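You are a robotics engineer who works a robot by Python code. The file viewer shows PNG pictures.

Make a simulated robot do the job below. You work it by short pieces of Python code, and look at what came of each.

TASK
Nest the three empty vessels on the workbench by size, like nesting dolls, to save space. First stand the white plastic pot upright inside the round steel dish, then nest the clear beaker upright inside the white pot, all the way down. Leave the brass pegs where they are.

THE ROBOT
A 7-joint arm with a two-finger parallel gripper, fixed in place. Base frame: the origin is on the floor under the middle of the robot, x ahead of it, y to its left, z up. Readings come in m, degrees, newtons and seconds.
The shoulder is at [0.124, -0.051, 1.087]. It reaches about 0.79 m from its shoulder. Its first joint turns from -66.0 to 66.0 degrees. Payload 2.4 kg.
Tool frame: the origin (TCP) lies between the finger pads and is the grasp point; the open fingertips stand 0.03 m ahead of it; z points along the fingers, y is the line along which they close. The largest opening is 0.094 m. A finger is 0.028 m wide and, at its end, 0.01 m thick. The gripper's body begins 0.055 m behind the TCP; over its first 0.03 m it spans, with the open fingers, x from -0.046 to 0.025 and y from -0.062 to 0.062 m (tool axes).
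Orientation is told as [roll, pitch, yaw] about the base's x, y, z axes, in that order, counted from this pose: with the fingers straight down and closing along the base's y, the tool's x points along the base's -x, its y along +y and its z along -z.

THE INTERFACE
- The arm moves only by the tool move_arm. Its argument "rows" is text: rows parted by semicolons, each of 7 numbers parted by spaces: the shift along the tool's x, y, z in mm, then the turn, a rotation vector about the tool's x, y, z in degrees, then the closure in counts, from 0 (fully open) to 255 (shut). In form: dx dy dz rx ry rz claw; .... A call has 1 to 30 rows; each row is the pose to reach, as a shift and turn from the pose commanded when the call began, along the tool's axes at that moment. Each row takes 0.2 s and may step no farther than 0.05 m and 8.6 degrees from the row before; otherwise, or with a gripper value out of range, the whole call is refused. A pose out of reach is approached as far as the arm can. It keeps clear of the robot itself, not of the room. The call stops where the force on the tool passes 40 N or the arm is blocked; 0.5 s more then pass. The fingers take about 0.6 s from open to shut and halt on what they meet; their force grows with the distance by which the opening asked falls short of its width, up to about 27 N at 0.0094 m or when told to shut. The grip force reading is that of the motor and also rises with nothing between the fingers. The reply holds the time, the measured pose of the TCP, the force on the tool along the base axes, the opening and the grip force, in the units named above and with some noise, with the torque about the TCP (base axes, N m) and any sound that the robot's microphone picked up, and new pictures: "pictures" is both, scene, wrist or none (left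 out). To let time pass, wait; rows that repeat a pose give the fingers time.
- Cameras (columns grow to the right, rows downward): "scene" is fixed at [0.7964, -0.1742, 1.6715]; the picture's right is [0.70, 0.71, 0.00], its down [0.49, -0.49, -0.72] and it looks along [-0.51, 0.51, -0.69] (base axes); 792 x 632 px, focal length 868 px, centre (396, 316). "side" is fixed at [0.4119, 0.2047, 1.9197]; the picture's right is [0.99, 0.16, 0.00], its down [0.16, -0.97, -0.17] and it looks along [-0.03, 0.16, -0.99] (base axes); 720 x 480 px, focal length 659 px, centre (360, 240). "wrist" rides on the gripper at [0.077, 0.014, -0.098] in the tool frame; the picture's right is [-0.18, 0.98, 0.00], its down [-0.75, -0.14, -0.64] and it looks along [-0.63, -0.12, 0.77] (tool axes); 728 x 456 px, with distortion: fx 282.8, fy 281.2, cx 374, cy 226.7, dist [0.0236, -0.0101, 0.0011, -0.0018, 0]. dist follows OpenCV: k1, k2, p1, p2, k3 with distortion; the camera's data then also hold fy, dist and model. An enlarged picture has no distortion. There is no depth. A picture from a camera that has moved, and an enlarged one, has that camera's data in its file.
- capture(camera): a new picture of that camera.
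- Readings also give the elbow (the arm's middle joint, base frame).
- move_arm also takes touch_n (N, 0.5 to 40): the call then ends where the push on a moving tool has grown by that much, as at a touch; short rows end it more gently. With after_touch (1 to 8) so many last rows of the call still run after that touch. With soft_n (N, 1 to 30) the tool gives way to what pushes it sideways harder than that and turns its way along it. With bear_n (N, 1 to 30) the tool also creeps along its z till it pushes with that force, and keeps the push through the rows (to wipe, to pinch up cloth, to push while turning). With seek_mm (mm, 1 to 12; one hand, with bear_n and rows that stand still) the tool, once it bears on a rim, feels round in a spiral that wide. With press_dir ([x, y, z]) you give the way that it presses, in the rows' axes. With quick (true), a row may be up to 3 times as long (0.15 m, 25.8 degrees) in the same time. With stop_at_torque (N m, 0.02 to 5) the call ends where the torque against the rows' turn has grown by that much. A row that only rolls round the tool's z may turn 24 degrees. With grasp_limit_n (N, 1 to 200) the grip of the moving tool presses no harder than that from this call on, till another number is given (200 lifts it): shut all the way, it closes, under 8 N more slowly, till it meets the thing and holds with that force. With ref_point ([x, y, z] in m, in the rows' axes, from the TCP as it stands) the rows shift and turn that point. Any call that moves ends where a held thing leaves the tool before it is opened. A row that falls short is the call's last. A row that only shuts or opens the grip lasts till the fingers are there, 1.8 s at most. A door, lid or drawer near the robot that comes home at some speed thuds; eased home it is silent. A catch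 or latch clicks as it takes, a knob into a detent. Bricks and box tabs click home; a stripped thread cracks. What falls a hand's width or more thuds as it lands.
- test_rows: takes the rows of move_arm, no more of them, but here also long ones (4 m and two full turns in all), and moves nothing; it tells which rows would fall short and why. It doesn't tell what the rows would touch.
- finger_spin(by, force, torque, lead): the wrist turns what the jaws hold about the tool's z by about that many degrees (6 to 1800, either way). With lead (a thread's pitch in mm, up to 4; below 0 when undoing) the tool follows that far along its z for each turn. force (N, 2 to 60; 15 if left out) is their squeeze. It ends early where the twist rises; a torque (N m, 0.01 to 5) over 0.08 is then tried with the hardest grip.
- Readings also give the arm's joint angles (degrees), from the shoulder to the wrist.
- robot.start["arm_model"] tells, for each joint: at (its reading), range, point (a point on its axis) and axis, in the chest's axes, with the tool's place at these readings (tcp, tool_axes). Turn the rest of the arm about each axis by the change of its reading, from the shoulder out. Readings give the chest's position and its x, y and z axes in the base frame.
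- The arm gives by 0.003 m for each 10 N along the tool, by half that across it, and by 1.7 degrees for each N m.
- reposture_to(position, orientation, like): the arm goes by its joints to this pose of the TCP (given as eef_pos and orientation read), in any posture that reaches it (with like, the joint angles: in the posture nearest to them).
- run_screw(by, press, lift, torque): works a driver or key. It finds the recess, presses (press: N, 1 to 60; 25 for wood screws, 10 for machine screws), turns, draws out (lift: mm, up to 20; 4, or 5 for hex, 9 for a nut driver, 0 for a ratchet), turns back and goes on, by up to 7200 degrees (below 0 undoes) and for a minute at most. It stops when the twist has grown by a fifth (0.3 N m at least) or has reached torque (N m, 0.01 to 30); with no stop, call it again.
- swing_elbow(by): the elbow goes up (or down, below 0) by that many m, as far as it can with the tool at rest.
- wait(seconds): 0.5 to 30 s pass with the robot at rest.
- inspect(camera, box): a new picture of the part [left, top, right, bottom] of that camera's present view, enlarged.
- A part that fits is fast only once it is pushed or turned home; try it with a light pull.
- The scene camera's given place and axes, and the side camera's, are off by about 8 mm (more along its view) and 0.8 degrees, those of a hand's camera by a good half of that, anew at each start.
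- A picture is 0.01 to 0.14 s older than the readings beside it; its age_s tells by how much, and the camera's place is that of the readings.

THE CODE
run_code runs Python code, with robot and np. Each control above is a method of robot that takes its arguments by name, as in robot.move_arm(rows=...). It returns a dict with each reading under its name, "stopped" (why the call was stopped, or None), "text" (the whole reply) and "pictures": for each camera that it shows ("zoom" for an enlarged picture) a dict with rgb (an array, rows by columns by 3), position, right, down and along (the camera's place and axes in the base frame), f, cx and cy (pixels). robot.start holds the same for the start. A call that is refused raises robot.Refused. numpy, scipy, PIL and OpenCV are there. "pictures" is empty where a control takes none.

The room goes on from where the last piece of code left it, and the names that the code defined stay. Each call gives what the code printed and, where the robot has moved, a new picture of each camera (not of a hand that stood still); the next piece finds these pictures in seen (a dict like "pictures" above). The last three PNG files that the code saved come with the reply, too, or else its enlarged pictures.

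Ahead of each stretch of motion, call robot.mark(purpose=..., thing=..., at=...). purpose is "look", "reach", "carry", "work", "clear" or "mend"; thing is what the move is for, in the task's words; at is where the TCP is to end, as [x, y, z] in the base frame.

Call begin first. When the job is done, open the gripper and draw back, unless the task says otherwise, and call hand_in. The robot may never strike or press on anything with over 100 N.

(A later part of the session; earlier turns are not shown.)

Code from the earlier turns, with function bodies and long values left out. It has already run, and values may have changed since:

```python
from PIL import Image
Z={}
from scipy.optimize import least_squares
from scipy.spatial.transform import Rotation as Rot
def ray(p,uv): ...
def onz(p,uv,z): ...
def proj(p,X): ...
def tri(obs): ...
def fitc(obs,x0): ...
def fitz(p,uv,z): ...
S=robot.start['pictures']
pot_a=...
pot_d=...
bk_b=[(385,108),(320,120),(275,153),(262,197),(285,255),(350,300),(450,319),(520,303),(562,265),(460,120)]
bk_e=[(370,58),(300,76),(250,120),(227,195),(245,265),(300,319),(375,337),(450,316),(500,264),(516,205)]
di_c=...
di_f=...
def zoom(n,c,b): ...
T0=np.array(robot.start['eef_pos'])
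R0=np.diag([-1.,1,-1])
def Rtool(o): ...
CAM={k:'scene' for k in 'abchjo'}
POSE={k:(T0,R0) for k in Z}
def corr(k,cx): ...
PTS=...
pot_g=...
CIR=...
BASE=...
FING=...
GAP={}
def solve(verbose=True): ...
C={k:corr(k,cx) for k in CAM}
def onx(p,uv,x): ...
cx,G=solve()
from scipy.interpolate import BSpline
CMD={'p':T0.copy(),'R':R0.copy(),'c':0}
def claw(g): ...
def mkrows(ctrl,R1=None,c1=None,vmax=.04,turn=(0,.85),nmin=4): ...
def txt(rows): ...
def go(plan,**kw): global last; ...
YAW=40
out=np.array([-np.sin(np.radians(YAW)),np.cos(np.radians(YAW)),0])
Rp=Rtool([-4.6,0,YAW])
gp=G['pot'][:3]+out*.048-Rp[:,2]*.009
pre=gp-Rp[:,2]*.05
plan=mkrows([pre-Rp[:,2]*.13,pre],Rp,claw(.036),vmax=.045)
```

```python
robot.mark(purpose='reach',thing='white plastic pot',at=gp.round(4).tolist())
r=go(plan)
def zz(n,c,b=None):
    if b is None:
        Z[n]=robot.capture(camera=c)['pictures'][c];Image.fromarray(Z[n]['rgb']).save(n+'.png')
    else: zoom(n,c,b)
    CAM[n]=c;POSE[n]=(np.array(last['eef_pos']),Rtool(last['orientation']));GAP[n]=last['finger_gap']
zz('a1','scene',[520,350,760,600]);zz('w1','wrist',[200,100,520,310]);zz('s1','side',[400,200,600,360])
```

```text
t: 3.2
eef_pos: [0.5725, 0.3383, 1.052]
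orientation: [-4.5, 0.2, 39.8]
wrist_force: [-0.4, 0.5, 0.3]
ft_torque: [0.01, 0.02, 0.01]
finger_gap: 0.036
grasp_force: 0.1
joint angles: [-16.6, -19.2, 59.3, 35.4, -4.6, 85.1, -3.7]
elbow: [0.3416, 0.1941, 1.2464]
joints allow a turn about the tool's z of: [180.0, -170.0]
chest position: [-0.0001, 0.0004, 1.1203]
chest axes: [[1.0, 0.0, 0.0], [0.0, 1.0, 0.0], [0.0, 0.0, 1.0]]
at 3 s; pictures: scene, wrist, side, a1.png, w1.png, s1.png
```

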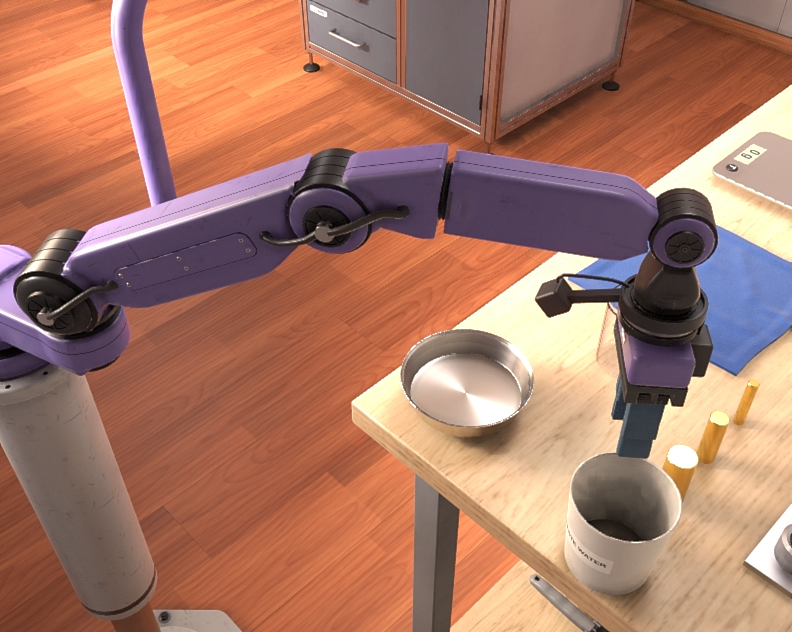

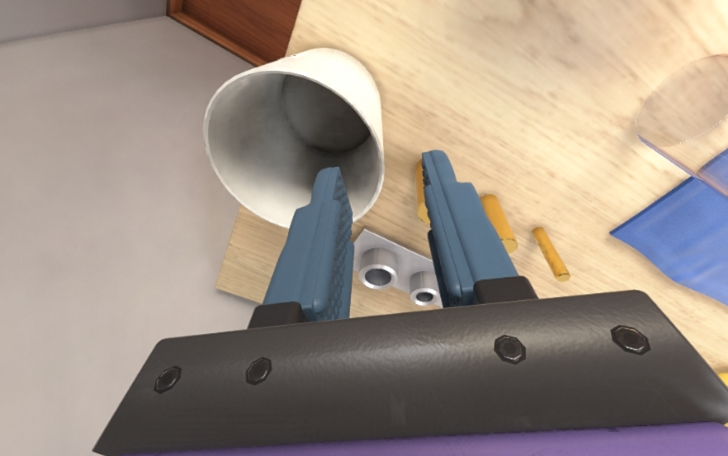

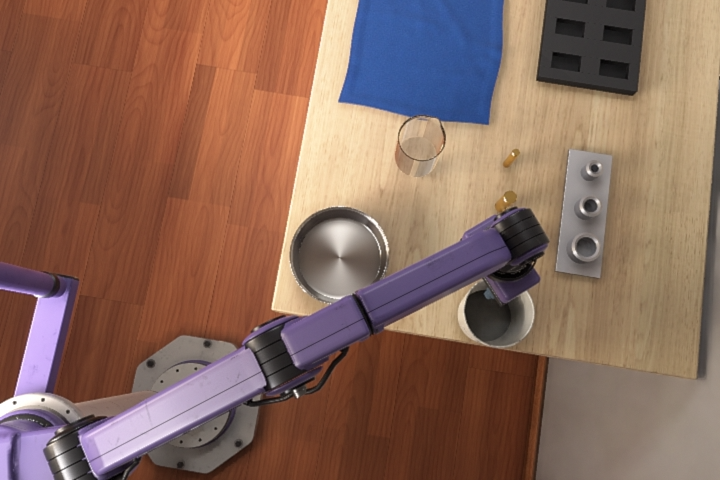

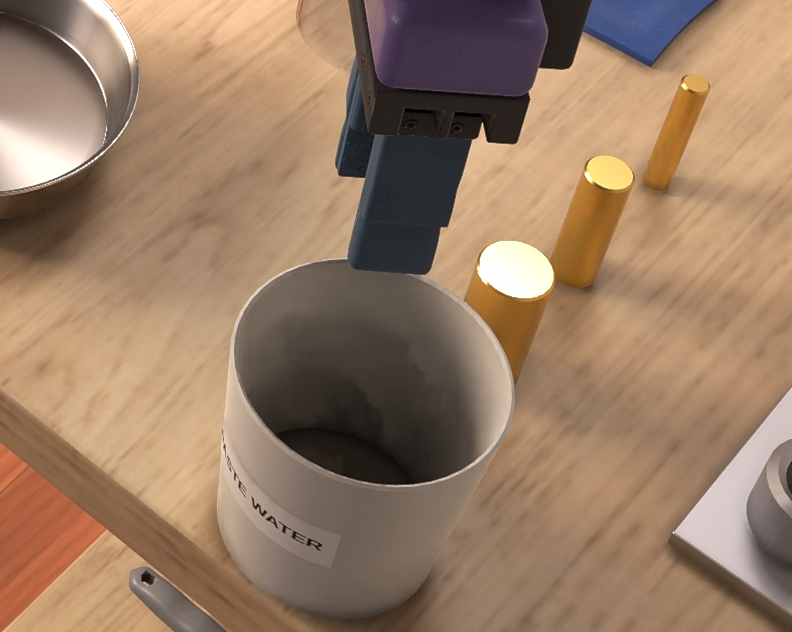

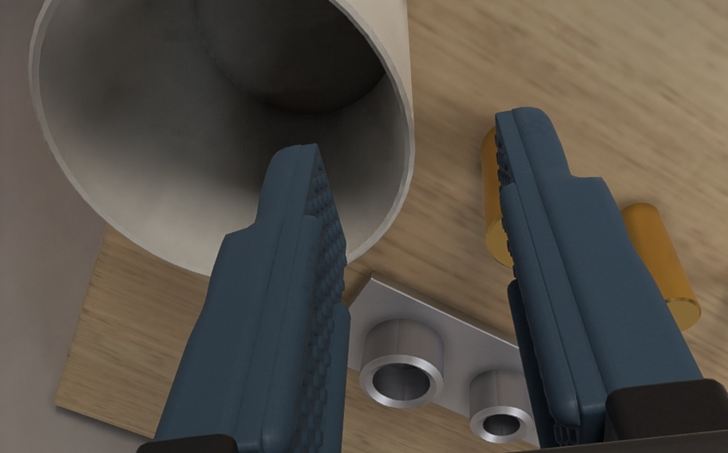

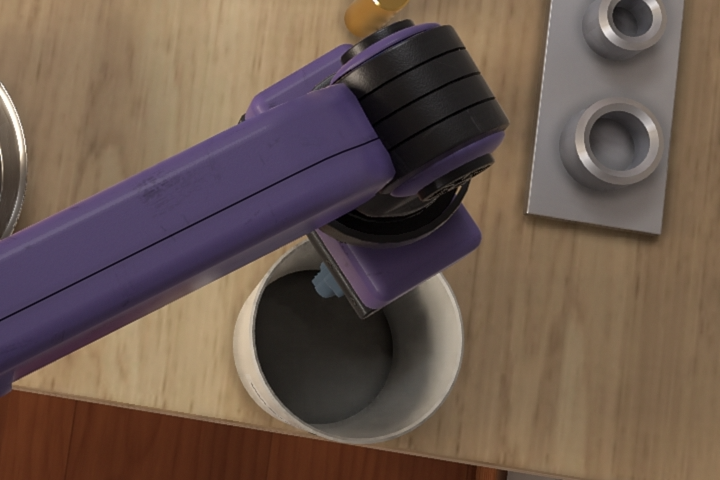

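```python
zz('w2','wrist',[170,35,460,235]);zz('w3','wrist',[460,40,728,300])
r=robot.capture(camera='wrist');print(r['text'],r['pictures']['wrist']['position'],Z['w1']['position'],CMD)
```

```text
taken [0.4984 0.3068 1.1503] [0.4984 0.3068 1.1503] {'p': array([0.57146479, 0.33753904, 1.0553754 ]), 'R': array([[-0.76604444, -0.64071711,  0.05155087],
       [-0.64278761,  0.76357692, -0.06143594],
       [-0.        , -0.08019892, -0.99677888]]), 'c': 157}
at 3 s; pictures: w2.png, w3.png
```

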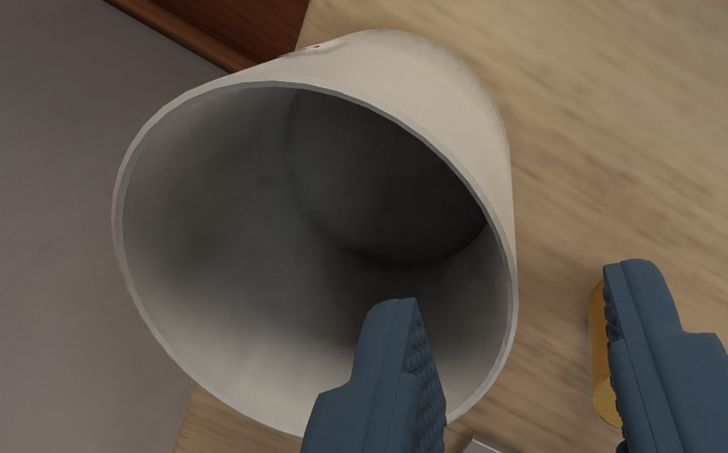

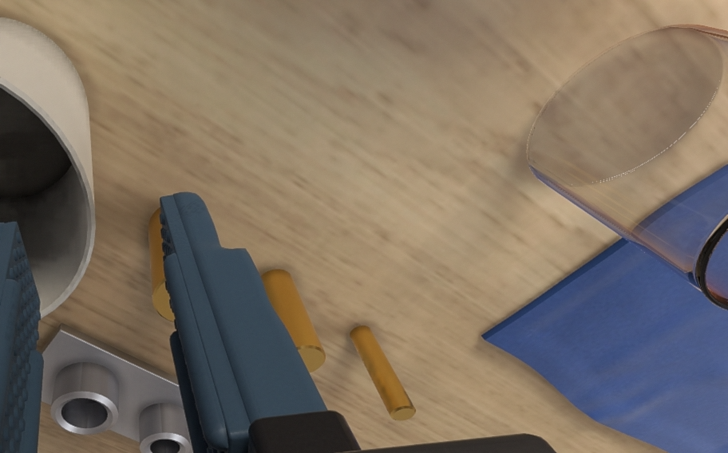

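```python
PTS['plate1'].append(('w1',(372,279)));PTS['s1'].append(('w1',(401,381)));PTS['s2'].append(('w1',(501,424)))
PTS['peg3'].append(('w3',(403,413)));PTS['cloth2'].append(('w3',(484,338)))
CIR['pot'].append(('w2',[(111,220),(126,150),(165,106),(215,82),(280,76),(350,91),(420,128),(480,187),(512,260),(516,320),(490,388),(455,420),(270,427),(190,376),(130,298)]))
BASE['pot'].append(('w2',[(385,28),(440,42),(485,83),(508,140)]))
BASE['bk'].append(('w3',[(527,150),(548,100),(600,55),(660,28)]))
FING+=[('w1',(317,144),1,-1),('w1',(496,112),1,1),('w1',(347,261),-1,-1)]
cx,G=solve();C={k:corr(k,cx) for k in CAM}
p,R=POSE['a1']
print([proj(C['a1'],p+R@[x,-.028,.029]).round() for x in(-.014,.014)])
```

```text
{'prior': 0.9, 'corner': 0.21, 'zcorner': 0.16, 'cloth1': 0.38, 'zcloth1': 0.38, 'cloth2': 0.34, 'zcloth2': 0.49, 'peg1': 0.23, 'peg2': 0.07, 'peg3': 0.31, 'plate1': 0.33, 'plate2': 0.04, 's1': 0.42, 's2': 0.45, 's3': 0.31, 'dishfloor': 0.15, 'cpot': 0.35, 'bpot': 0.61, 'cbk': 0.46, 'bbk': 0.46, 'cdish': 0.7, 'bdish': 0.0, 'fing': 1.59, 'base': 1.37}
scene [-5.4  2.9 12.9] [ 0.33 -0.36 -0.05]
side [ 0.4  1.4 -0.4] [ 0.36  0.55 -0.36]
wrist [-5.4 -3.4 10.9] [-0.84  0.17 -0.17]
fing,zt [0.0143 0.0009 0.0282 0.9001] [0.0002 0.0003 0.0018 0.0022]
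corner [0.2784 0.2518 0.8989]
cloth1 [0.3216 0.6001 0.9039]
cloth2 [0.5686 0.6015 0.9041]
peg1 [0.6057 0.4006 0.9652]
peg2 [0.6057 0.47   0.9661]
peg3 [0.6055 0.5403 0.9652]
plate1 [0.7015 0.381  0.9085]
plate2 [0.7709 0.3819 0.9082]
s1 [0.7354 0.4203 0.935 ]
s2 [0.7353 0.4853 0.9352]
s3 [0.7355 0.5463 0.9345]
dishfloor [0.3685 0.3457 0.9135]
pot [0.603  0.295  1.0009 0.0499 0.0423] [0.0006 0.0005 0.002  0.0002]
bk [0.4606 0.5295 0.994  0.0357 0.0339] [0.0007 0.001  0.0022 0.0002]
dish [0.3685 0.3455 0.9429 0.0749 0.06  ] [0.0006 0.0008 0.0022 0.0003]
[array([[428., 282.]]), array([[349., 276.]])]
at 3 s; pictures: none, as the robot has not moved
```

```python
gp=G['pot'][:3]+out*.048-Rp[:,2]*.007
CMD['p']=np.array(last['eef_pos'])
robot.mark(purpose='reach',thing='white plastic pot',at=gp.round(4).tolist())
print(gp)
r=go(mkrows([gp],vmax=.018))
r=go(([[0,0,0,0,0,0,255]],None,dict(c=255)),grasp_limit_n=20)
zz('a2','scene',[520,370,760,620]);zz('w4','wrist',[130,35,480,300])
```

```text
[0.57180344 0.33223554 1.00791514]
t: 4.5
eef_pos: [0.5701, 0.3315, 1.0092]
orientation: [-4.5, 0.1, 39.8]
wrist_force: [-0.2, 0.6, 0.0]
ft_torque: [-0.02, 0.01, -0.01]
finger_gap: 0.036
grasp_force: 0.1
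joint angles: [-11.4, -25.0, 60.6, 42.1, -4.7, 77.1, -2.3]
elbow: [0.3476, 0.1834, 1.2399]
joints allow a turn about the tool's z of: [180.0, -170.0]
chest position: [-0.0001, 0.0004, 1.1203]
chest axes: [[1.0, 0.0, 0.0], [0.0, 1.0, 0.0], [0.0, 0.0, 1.0]]
t: 6.1
eef_pos: [0.5697, 0.3314, 1.0094]
orientation: [-4.5, 0.2, 39.8]
wrist_force: [-0.6, -0.3, -0.1]
mean force: [0.11, 0.15, 0.2]
ft_torque: [-0.03, 0.02, -0.02]
finger_gap: 0.0049
grasp_force: 26.7
joint angles: [-11.5, -25.0, 60.6, 42.1, -4.7, 77.3, -2.3]
elbow: [0.3476, 0.1834, 1.2399]
joints allow a turn about the tool's z of: [180.0, -170.0]
chest position: [-0.0001, 0.0004, 1.1203]
chest axes: [[1.0, 0.0, 0.0], [0.0, 1.0, 0.0], [0.0, 0.0, 1.0]]
at 6 s; pictures: scene, wrist, side, a2.png, w4.png
```

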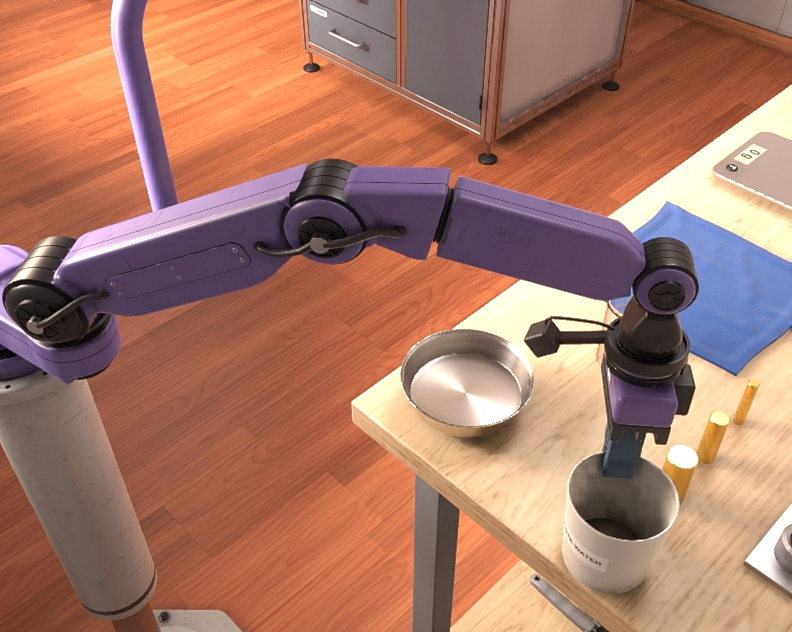

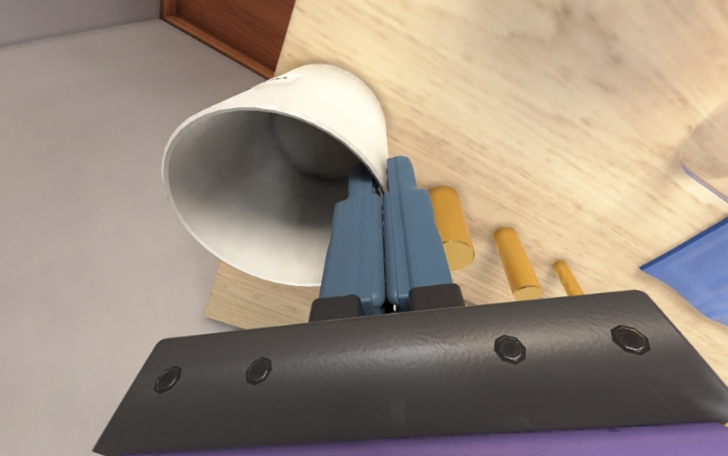

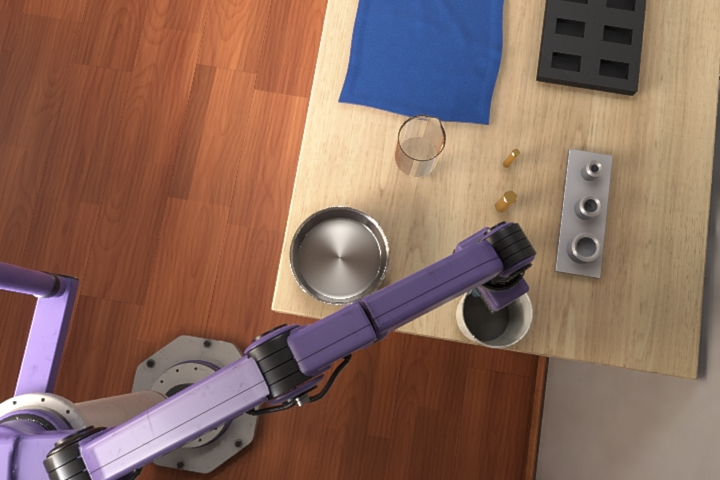

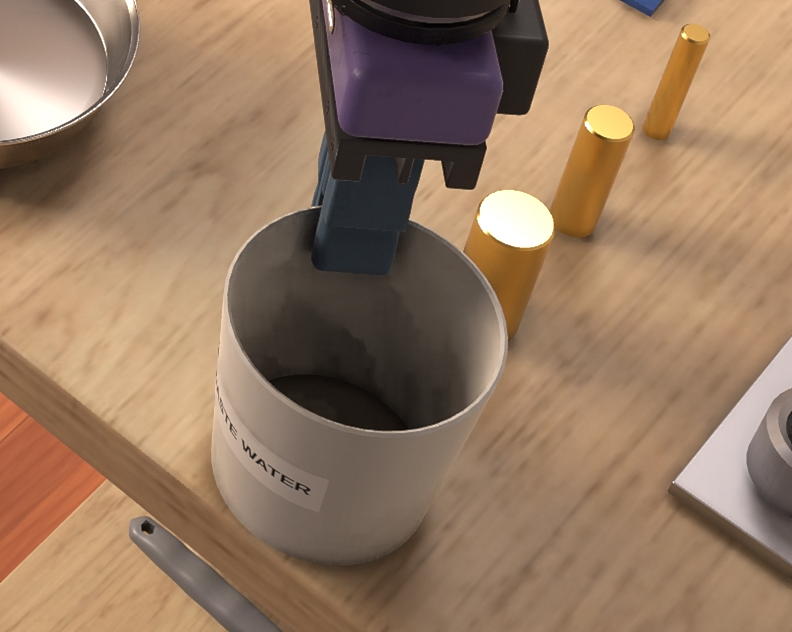

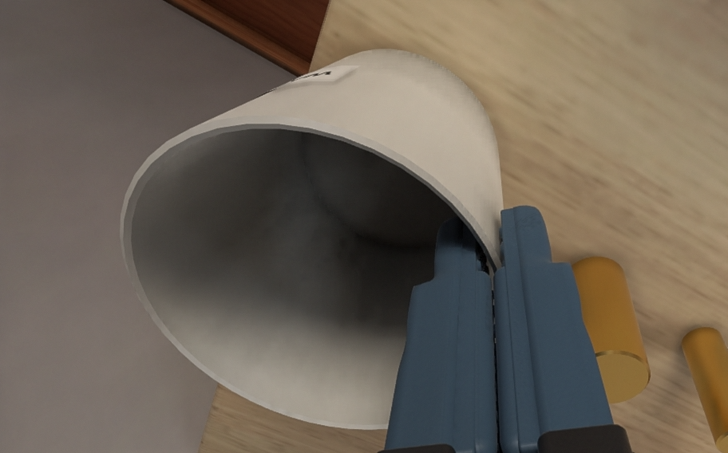

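```python
def fit3(obs,x0,R=None):
    def f(x):
        n=np.array([x[4],x[5],1]);n/=np.linalg.norm(n);res=[]
        for k,uv in obs:
            p=corr(k,cx);d=ray(p,uv);t=((x[:3]-p['position'])@n)/(d@n)
            res+=list(np.linalg.norm(p['position']+d*t[:,None]-x[:3],axis=1)-x[3])
        if R: res.append((x[3]-R)*5)
        return res
    s=least_squares(f,[*x0,0,0]);print(s.x[:4].round(4),np.degrees(s.x[4:]).round(1),np.sqrt(np.mean(s.fun**2)).round(4));return s.x
x=fit3([('a2',[(300,210),(245,240),(223,300),(245,365),(300,413),(390,434),(460,416),(503,365),(500,300),(465,251),(420,222)]),('w4',[(120,230),(137,172),(190,129),(260,116),(340,129),(420,169),(470,215),(380,429),(290,417),(210,378),(145,310)])],[.6,.295,1,.05],.05)
CMD['p']=np.array(last['eef_pos'])
off=CMD['p']-x[:3];print(off)
place=np.r_[G['dish'][:2]+off[:2],CMD['p'][2]+G['dishfloor'][2]-G['zt']]
p0=CMD['p'].copy();up=np.array([0,0,1.])
d=place-p0;d[2]=0
plan=mkrows([p0+up*.08,p0+d*.5+up*.092,p0+d+up*.092,place+up*.012],vmax=.03)
print((plan[1]-off-up*.101).round(3))
t=robot.test_rows(rows=txt(plan[0]))['text'];print(t)
B=plan[1]-off-up*.101;dd=np.linalg.norm(B[:,:2]-G['dish'][:2],axis=1)
ok=all(b[2]>.958 for b,e in zip(B,dd) if .015<e<.135);print(ok)
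if ok and 'every row' in t:
    robot.mark(purpose='carry',thing='white plastic pot',at=place.round(4).tolist())
    r=go(plan)
    zz('a3','scene',[370,250,590,450]);zz('w5','wrist',[130,10,480,300]);zz('s3','side',[260,180,420,320])
```

```text
[0.6001 0.2948 1.0017 0.0499] [0.1 0.1] 0.0006
[-0.03041885  0.03663883  0.00774142]
[[0.6   0.295 0.907]
 [0.598 0.295 0.925]
 [0.592 0.297 0.951]
 [0.575 0.3   0.974]
 [0.549 0.306 0.986]
 [0.52  0.312 0.989]
 [0.491 0.319 0.991]
 [0.463 0.325 0.992]
 [0.434 0.331 0.993]
 [0.406 0.337 0.99 ]
 [0.382 0.343 0.975]
 [0.371 0.345 0.951]
 [0.369 0.345 0.933]
 [0.368 0.345 0.926]]
every row is in reach
True
t: 9.3
eef_pos: [0.3407, 0.384, 1.0335]
orientation: [-4.4, 0.2, 39.8]
wrist_force: [0.8, 0.6, -0.3]
ft_torque: [0.02, 0.0, -0.01]
finger_gap: 0.005
grasp_force: 16.7
joint angles: [-8.5, -53.8, 33.3, 88.3, -4.7, 60.4, 24.9]
elbow: [0.2167, 0.1805, 1.3481]
joints allow a turn about the tool's z of: [150.0, -190.0]
chest position: [-0.0001, 0.0004, 1.1203]
chest axes: [[1.0, 0.0, 0.0], [0.0, 1.0, 0.0], [0.0, 0.0, 1.0]]
at 9 s; pictures: scene, wrist, side, a3.png, w5.png, s3.png
```

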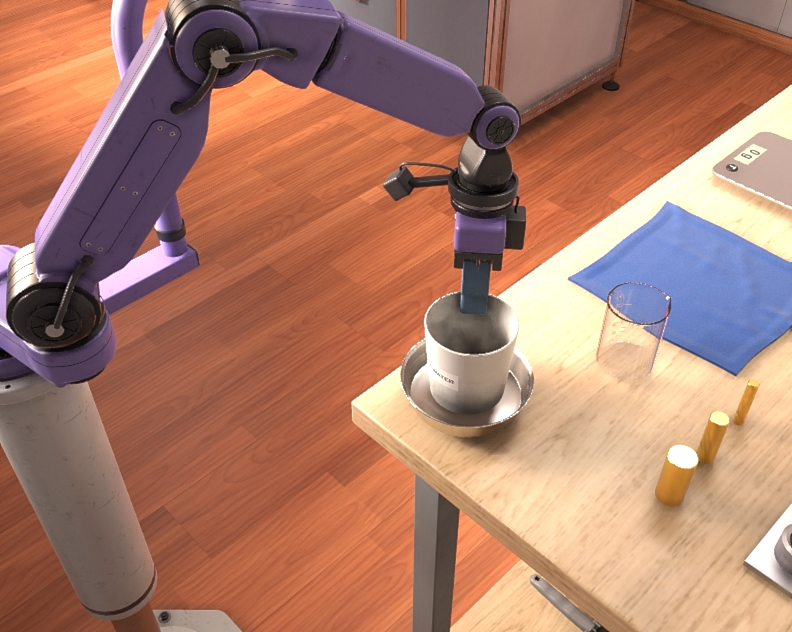

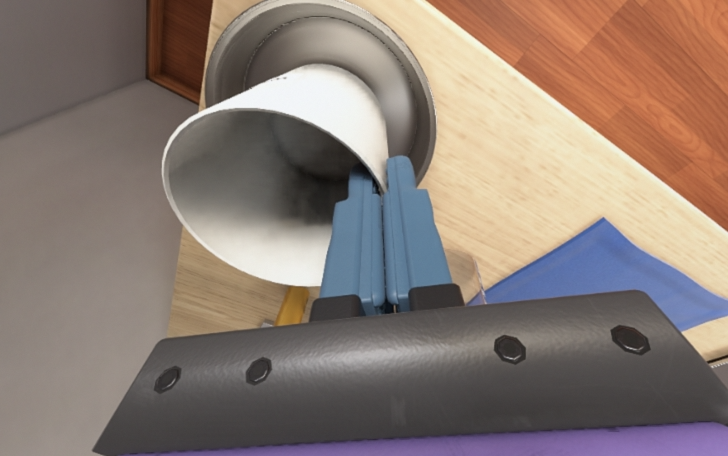

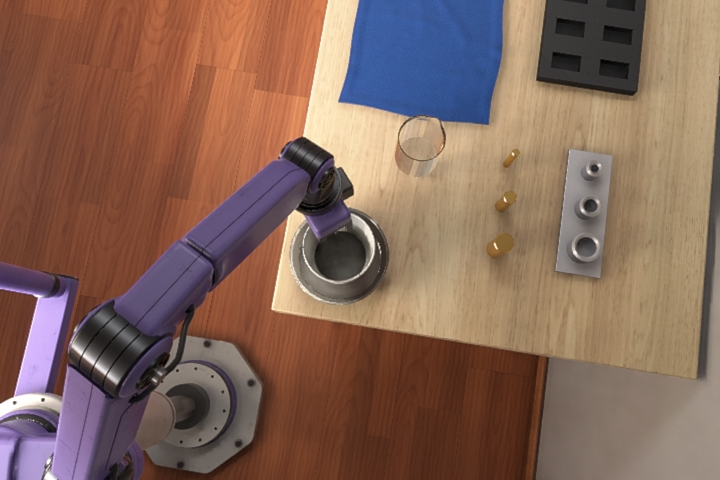

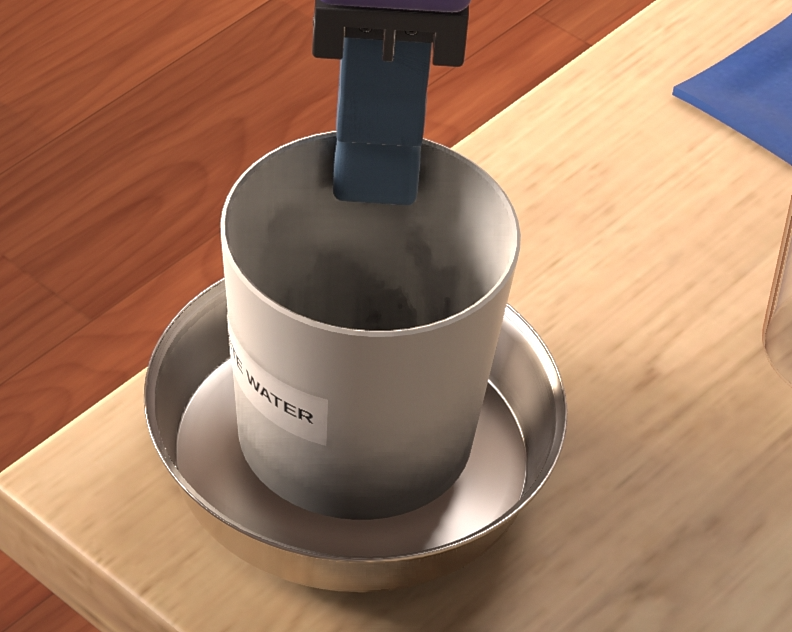

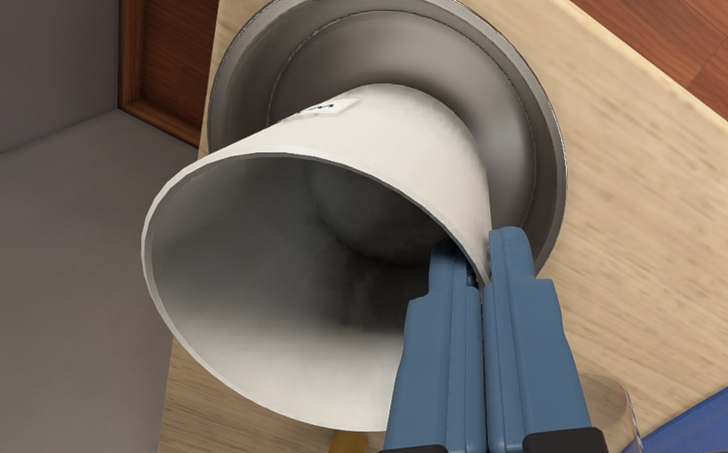

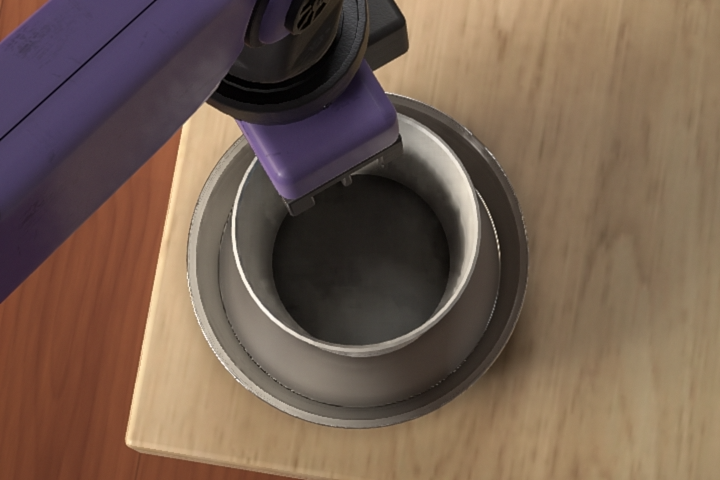

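```python
def line(dv,n,c=None):
    c=CMD['c'] if c is None else c
    v=CMD['R'].T@np.array(dv)*1e3
    return [[*(v*(i+1)/n),0,0,0,c] for i in range(n)],None,dict(p=CMD['p']+dv,c=c)
r=go(line(np.array([-.001,-.001,-.024]),12),touch_n=2)
zz('a4','scene',[370,250,590,450]);zz('w6','wrist',[130,10,480,300]);zz('s4','side',[260,180,420,320])
```

```text
t: 11.8
eef_pos: [0.3389, 0.3814, 1.0191]
orientation: [-4.5, 0.2, 39.8]
wrist_force: [-0.3, 0.0, 0.8]
ft_torque: [0.0, 0.0, -0.03]
finger_gap: 0.0043
grasp_force: 15.3
joint angles: [-8.2, -54.2, 34.3, 89.8, -4.9, 57.9, 25.3]
elbow: [0.2198, 0.1867, 1.347]
joints allow a turn about the tool's z of: [150.0, -190.0]
chest position: [-0.0001, 0.0004, 1.1203]
chest axes: [[1.0, 0.0, 0.0], [0.0, 1.0, 0.0], [0.0, 0.0, 1.0]]
stopped in row 10: the force on the tool changed by as much as was asked; the commanded pose now lies on the row's line, as far along as the tool got
at 12 s; pictures: scene, wrist, side, a4.png, w6.png, s4.png
```

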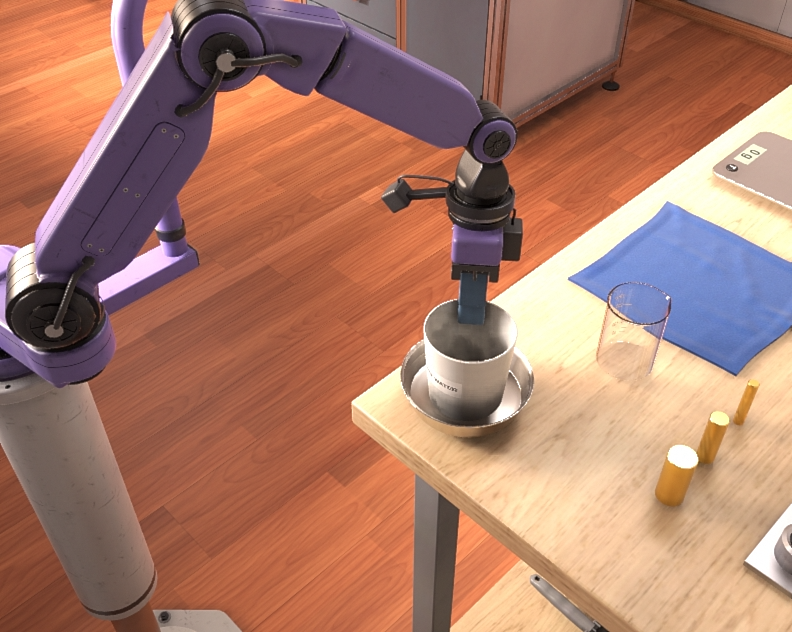

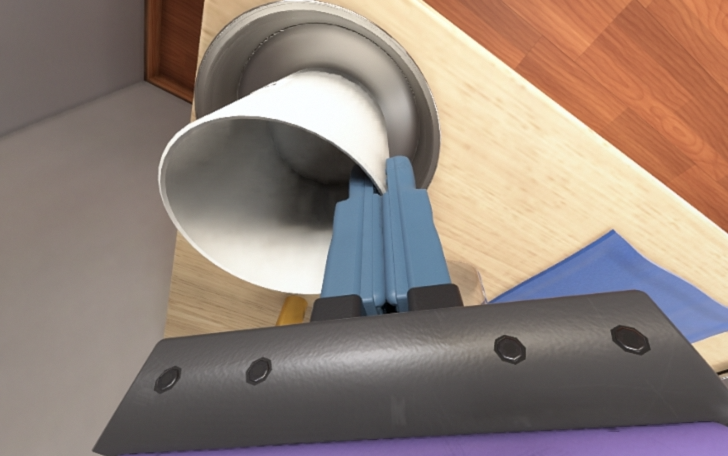

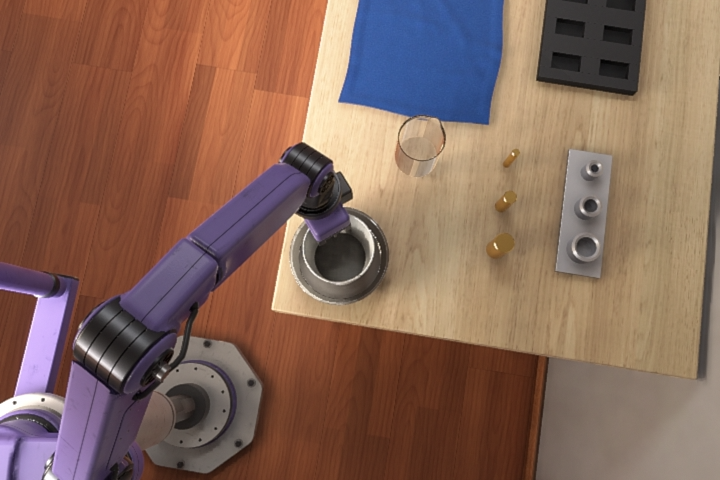

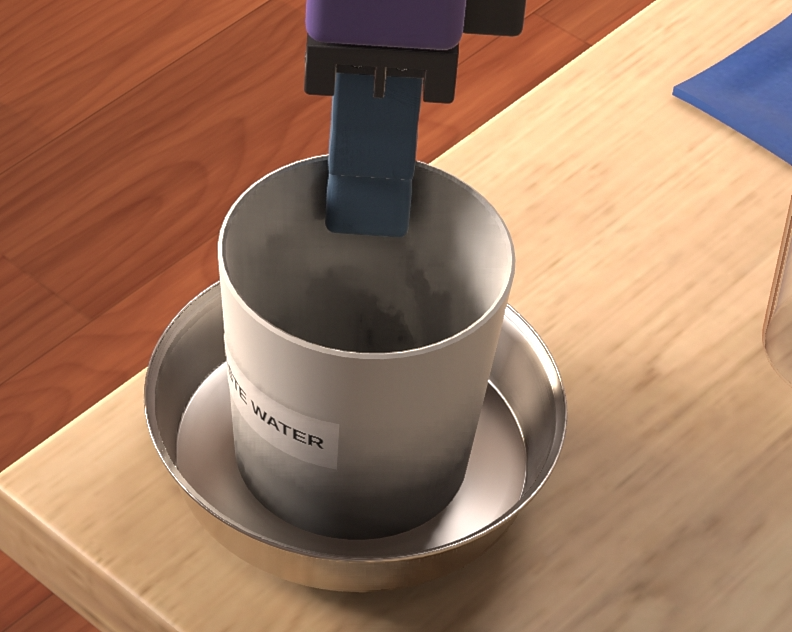

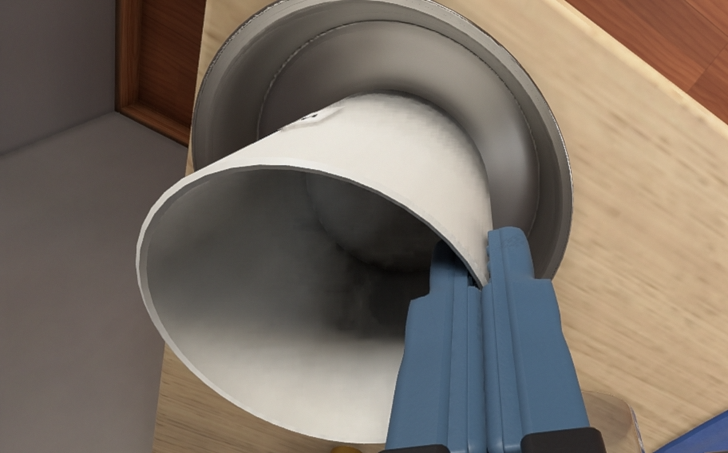

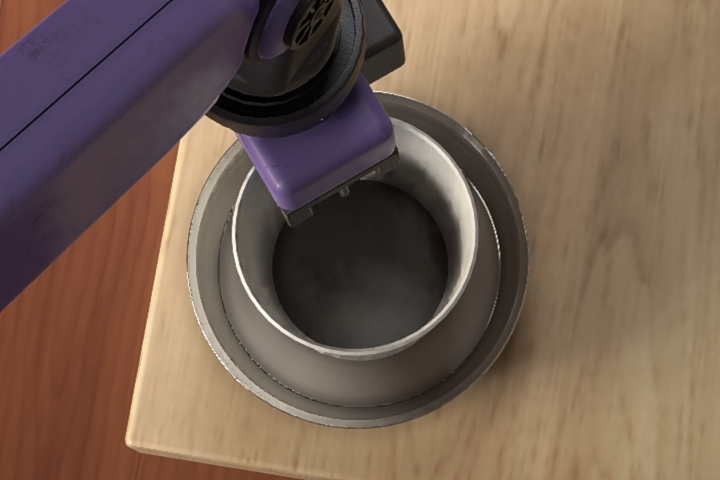

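```python
CMD['R']=Rp
Rb=Rtool([0,0,YAW])
gb=G['bk'][:3]+out*.0325+up*.011
p0=CMD['p'].copy()
robot.mark(purpose='clear',thing='white plastic pot',at=p0.round(4).tolist())
r=go(line(np.zeros(3),1,claw(.028)))
plan=mkrows([p0+up*.085,gb+up*.11,gb+up*.04],Rb,vmax=.032,turn=(.2,.85))
print(plan[1].round(3))
t=robot.test_rows(rows=txt(plan[0]))['text'];print(t)
if 'every row' in t and r['finger_gap']>.02:
    robot.mark(purpose='reach',thing='clear beaker',at=gb.round(4).tolist())
    r=go(plan)
    zz('a5','scene',[550,220,730,400]);zz('w7','wrist',[200,50,480,250]);zz('s5','side',[270,200,410,310])
```

```text
t: 12.6
eef_pos: [0.3389, 0.3814, 1.0191]
orientation: [-4.5, 0.2, 39.8]
wrist_force: [0.4, 0.6, 0.2]
mean force: [-0.1, 0.31, 0.29]
ft_torque: [0.0, -0.01, 0.02]
finger_gap: 0.0281
grasp_force: 0.0
joint angles: [-8.2, -54.2, 34.3, 89.8, -4.9, 57.9, 25.3]
elbow: [0.2198, 0.1867, 1.347]
joints allow a turn about the tool's z of: [150.0, -190.0]
chest position: [-0.0001, 0.0004, 1.1203]
chest axes: [[1.0, 0.0, 0.0], [0.0, 1.0, 0.0], [0.0, 0.0, 1.0]]
[[0.339 0.382 1.026]
 [0.34  0.384 1.045]
 [0.345 0.393 1.07 ]
 [0.356 0.411 1.091]
 [0.37  0.435 1.104]
 [0.385 0.461 1.109]
 [0.401 0.487 1.11 ]
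 [0.416 0.514 1.106]
 [0.43  0.537 1.092]
 [0.438 0.551 1.07 ]
 [0.44  0.554 1.052]
 [0.44  0.554 1.045]]
would fall short: row 9, 10, 11, 12 (row 9: the arm is stretched; short by 0.024 m and 1.0 degrees; no clear posture reaches the last pose from here; it does with the tool turned by [15.0, -1.0, 0.0] degrees about the base axes)
at 13 s; pictures: scene, wrist, side
```

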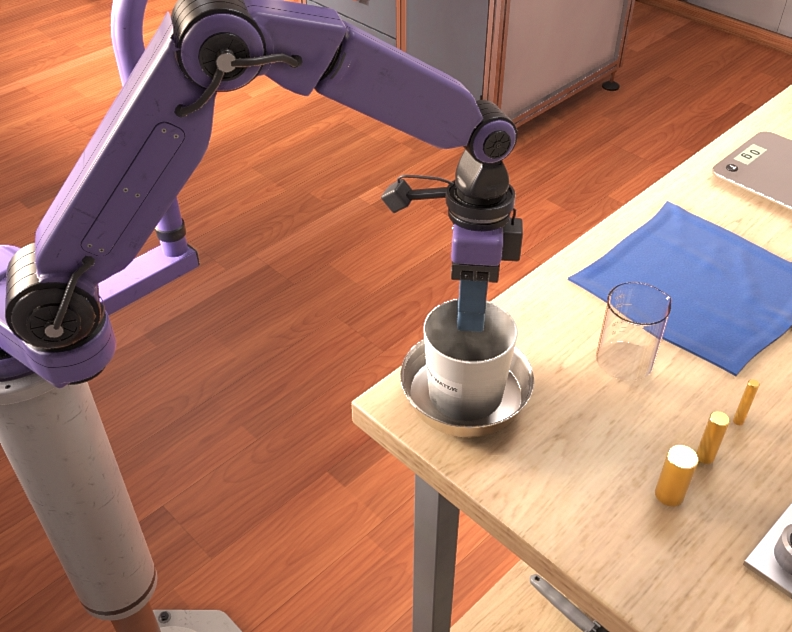

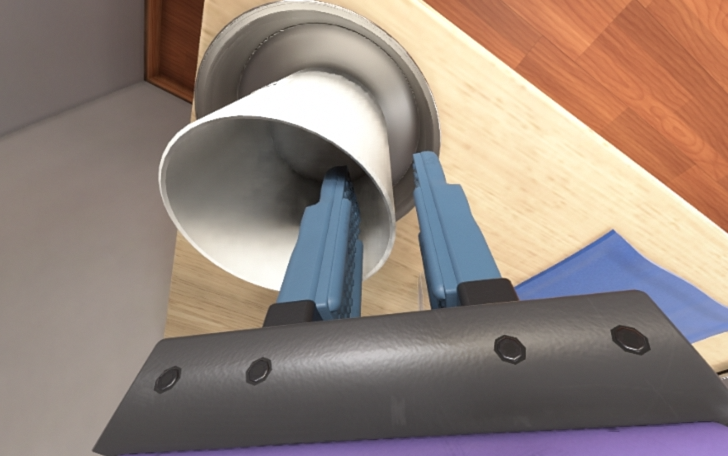

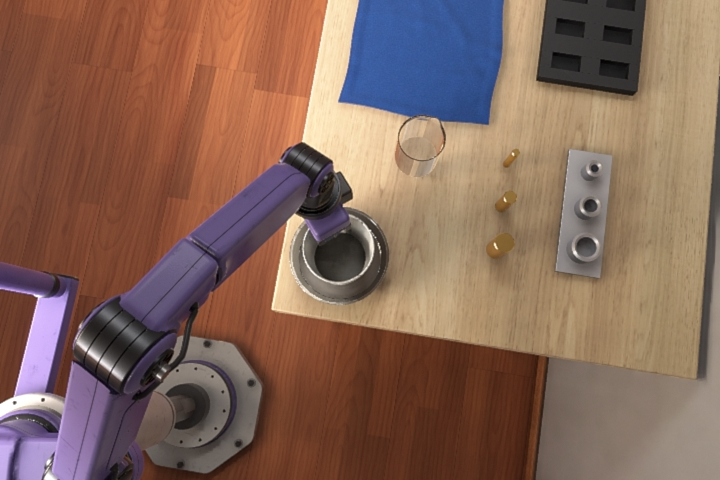

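```python
for yw in(-10,-20,-30,-40):
    Rb=Rtool([0,0,yw]);ob=-Rb[:,1]
    gb=G['bk'][:3]+ob*.0325+up*.011
    back=p0-gb;back[2]=0;back/=np.linalg.norm(back)
    plan=mkrows([p0+up*.085,gb+up*.085+back*.005,gb+up*.036],Rb,vmax=.032,turn=(.2,.92))
    print(yw,np.linalg.norm(gb[:2]).round(4),len(plan[0]),robot.test_rows(rows=txt(plan[0]))['text'])
print(plan[1].round(3))
```

```text
-10 0.6741 12 every row is in reach
-20 0.6716 14 every row is in reach
-30 0.6699 16 every row is in reach
-40 0.6693 18 every row is in reach
[[0.339 0.381 1.023]
 [0.339 0.382 1.032]
 [0.34  0.383 1.046]
 [0.343 0.386 1.06 ]
 [0.347 0.392 1.074]
 [0.354 0.4   1.085]
 [0.362 0.41  1.093]
 [0.372 0.422 1.097]
 [0.381 0.433 1.098]
 [0.391 0.445 1.097]
 [0.401 0.457 1.094]
 [0.41  0.468 1.091]
 [0.419 0.479 1.085]
 [0.427 0.489 1.077]
 [0.434 0.498 1.066]
 [0.438 0.502 1.054]
 [0.439 0.504 1.044]
 [0.44  0.505 1.041]]
at 13 s; pictures: scene, wrist, side
```

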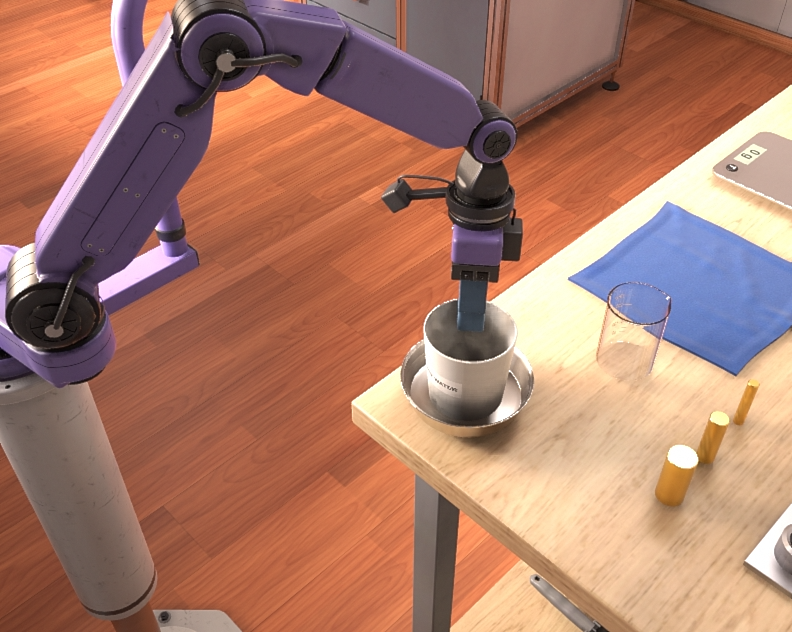

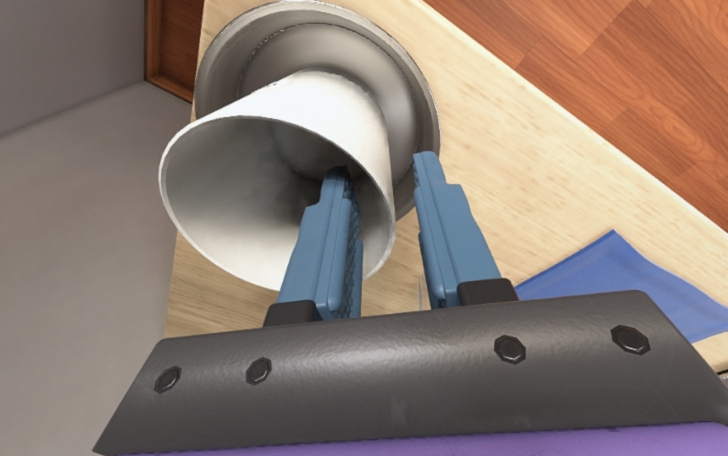

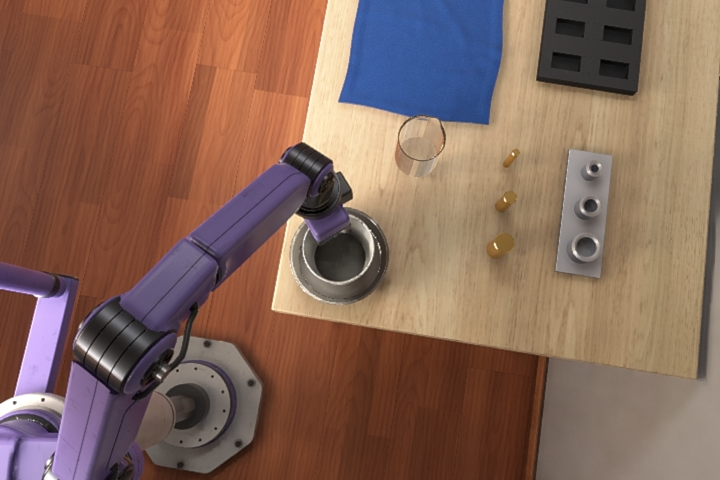

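```python
YB=-25
Rb=Rtool([0,0,YB]);ob=-Rb[:,1]
gb=G['bk'][:3]+ob*.0325+up*.011
plan=mkrows([p0+up*.085,gb+up*.085+back*.005,gb+up*.036],Rb,vmax=.032,turn=(.2,.92))
robot.mark(purpose='reach',thing='clear beaker',at=gb.round(4).tolist())
r=go(plan);print(CMD['p'])
zz('a5','scene',[550,220,730,400]);zz('w7','wrist',[280,30,600,230]);zz('s5','side',[270,100,480,310])
```

```text
t: 16.1
eef_pos: [0.4465, 0.499, 1.0413]
orientation: [0.0, 0.1, -25.1]
wrist_force: [-0.5, -0.2, -0.4]
ft_torque: [-0.03, -0.02, 0.03]
finger_gap: 0.0281
grasp_force: 0.1
joint angles: [-34.5, -17.0, 62.5, 31.4, 0.2, 86.0, 76.5]
elbow: [0.2789, 0.2903, 1.2335]
joints allow a turn about the tool's z of: [100.0, -250.0]
chest position: [-0.0001, 0.0004, 1.1203]
chest axes: [[1.0, 0.0, 0.0], [0.0, 1.0, 0.0], [0.0, 0.0, 1.0]]
[0.44688389 0.50001257 1.04100486]
at 16 s; pictures: scene, wrist, side, a5.png, w7.png, s5.png
```

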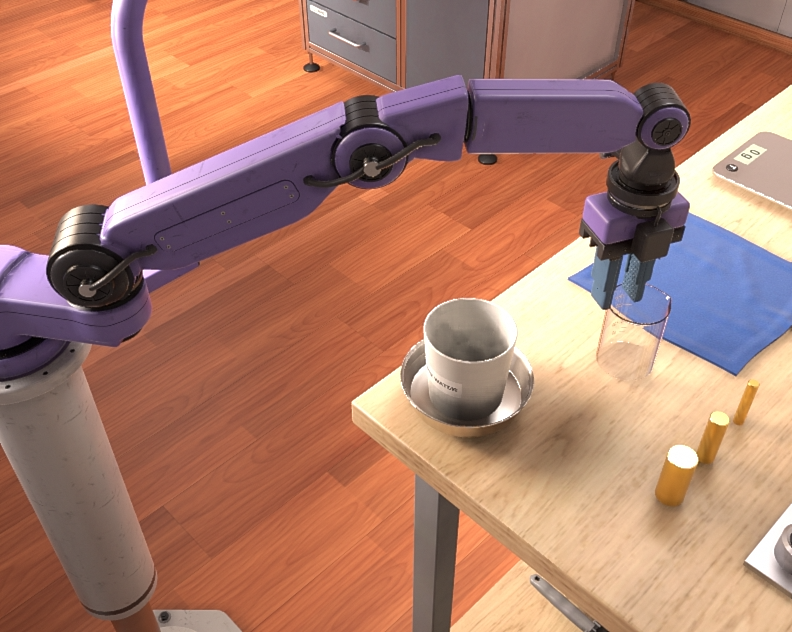

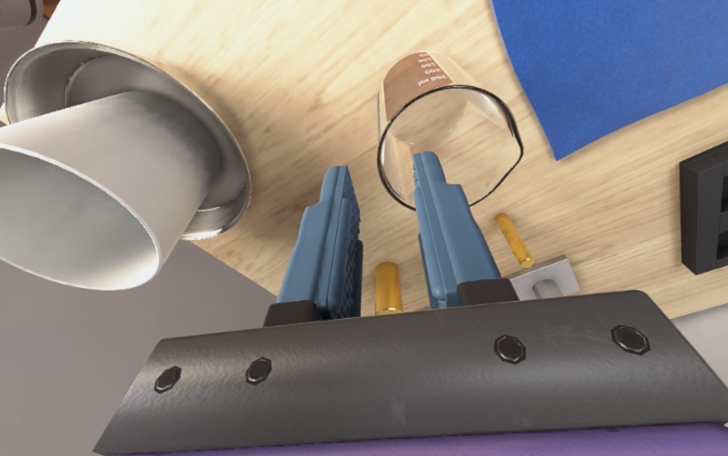

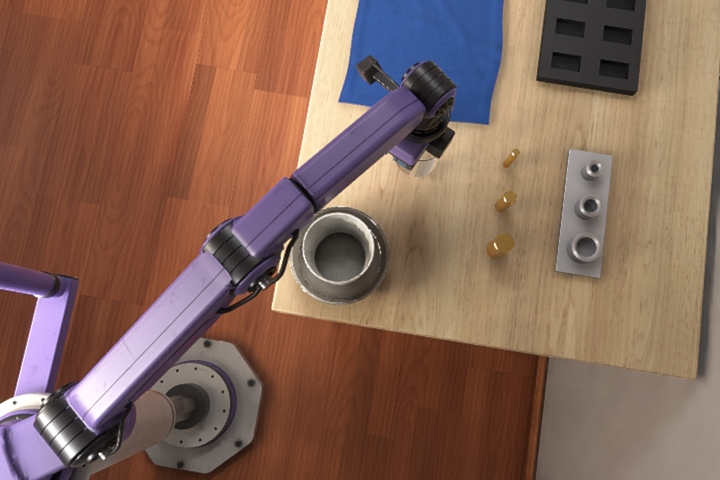

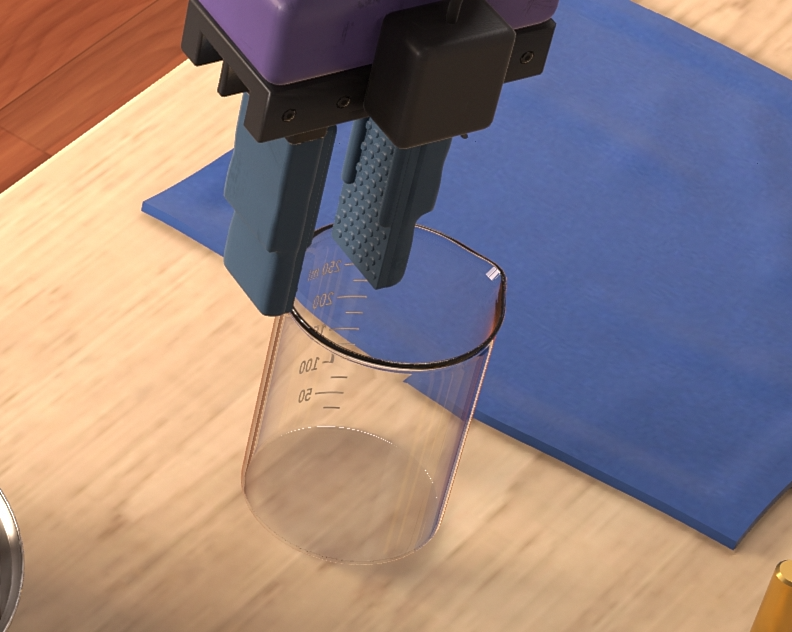

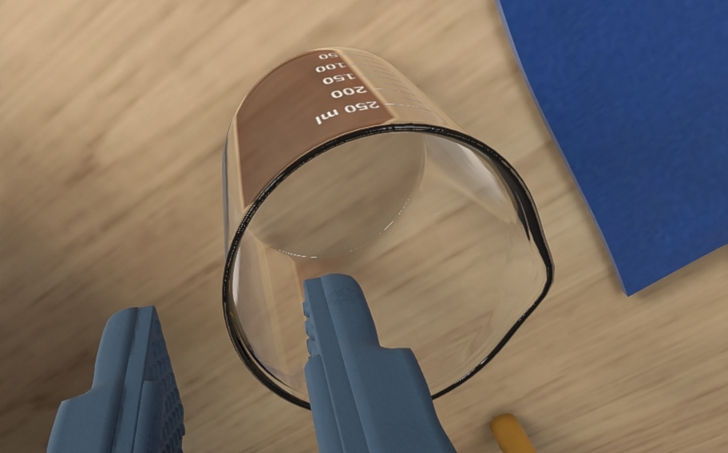

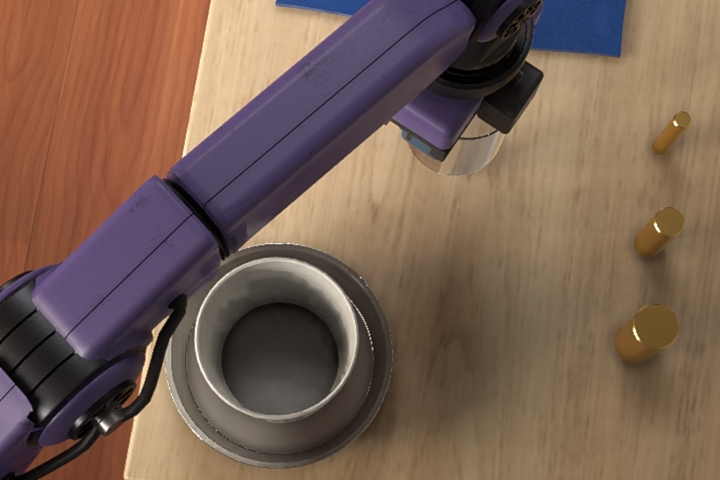

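```python
zz('a6','scene',[390,290,550,440]);zz('s6','side',[280,205,400,295]);zz('w8','wrist',[0,30,300,310])
```

```text
at 16 s; pictures: a6.png, s6.png, w8.png
```

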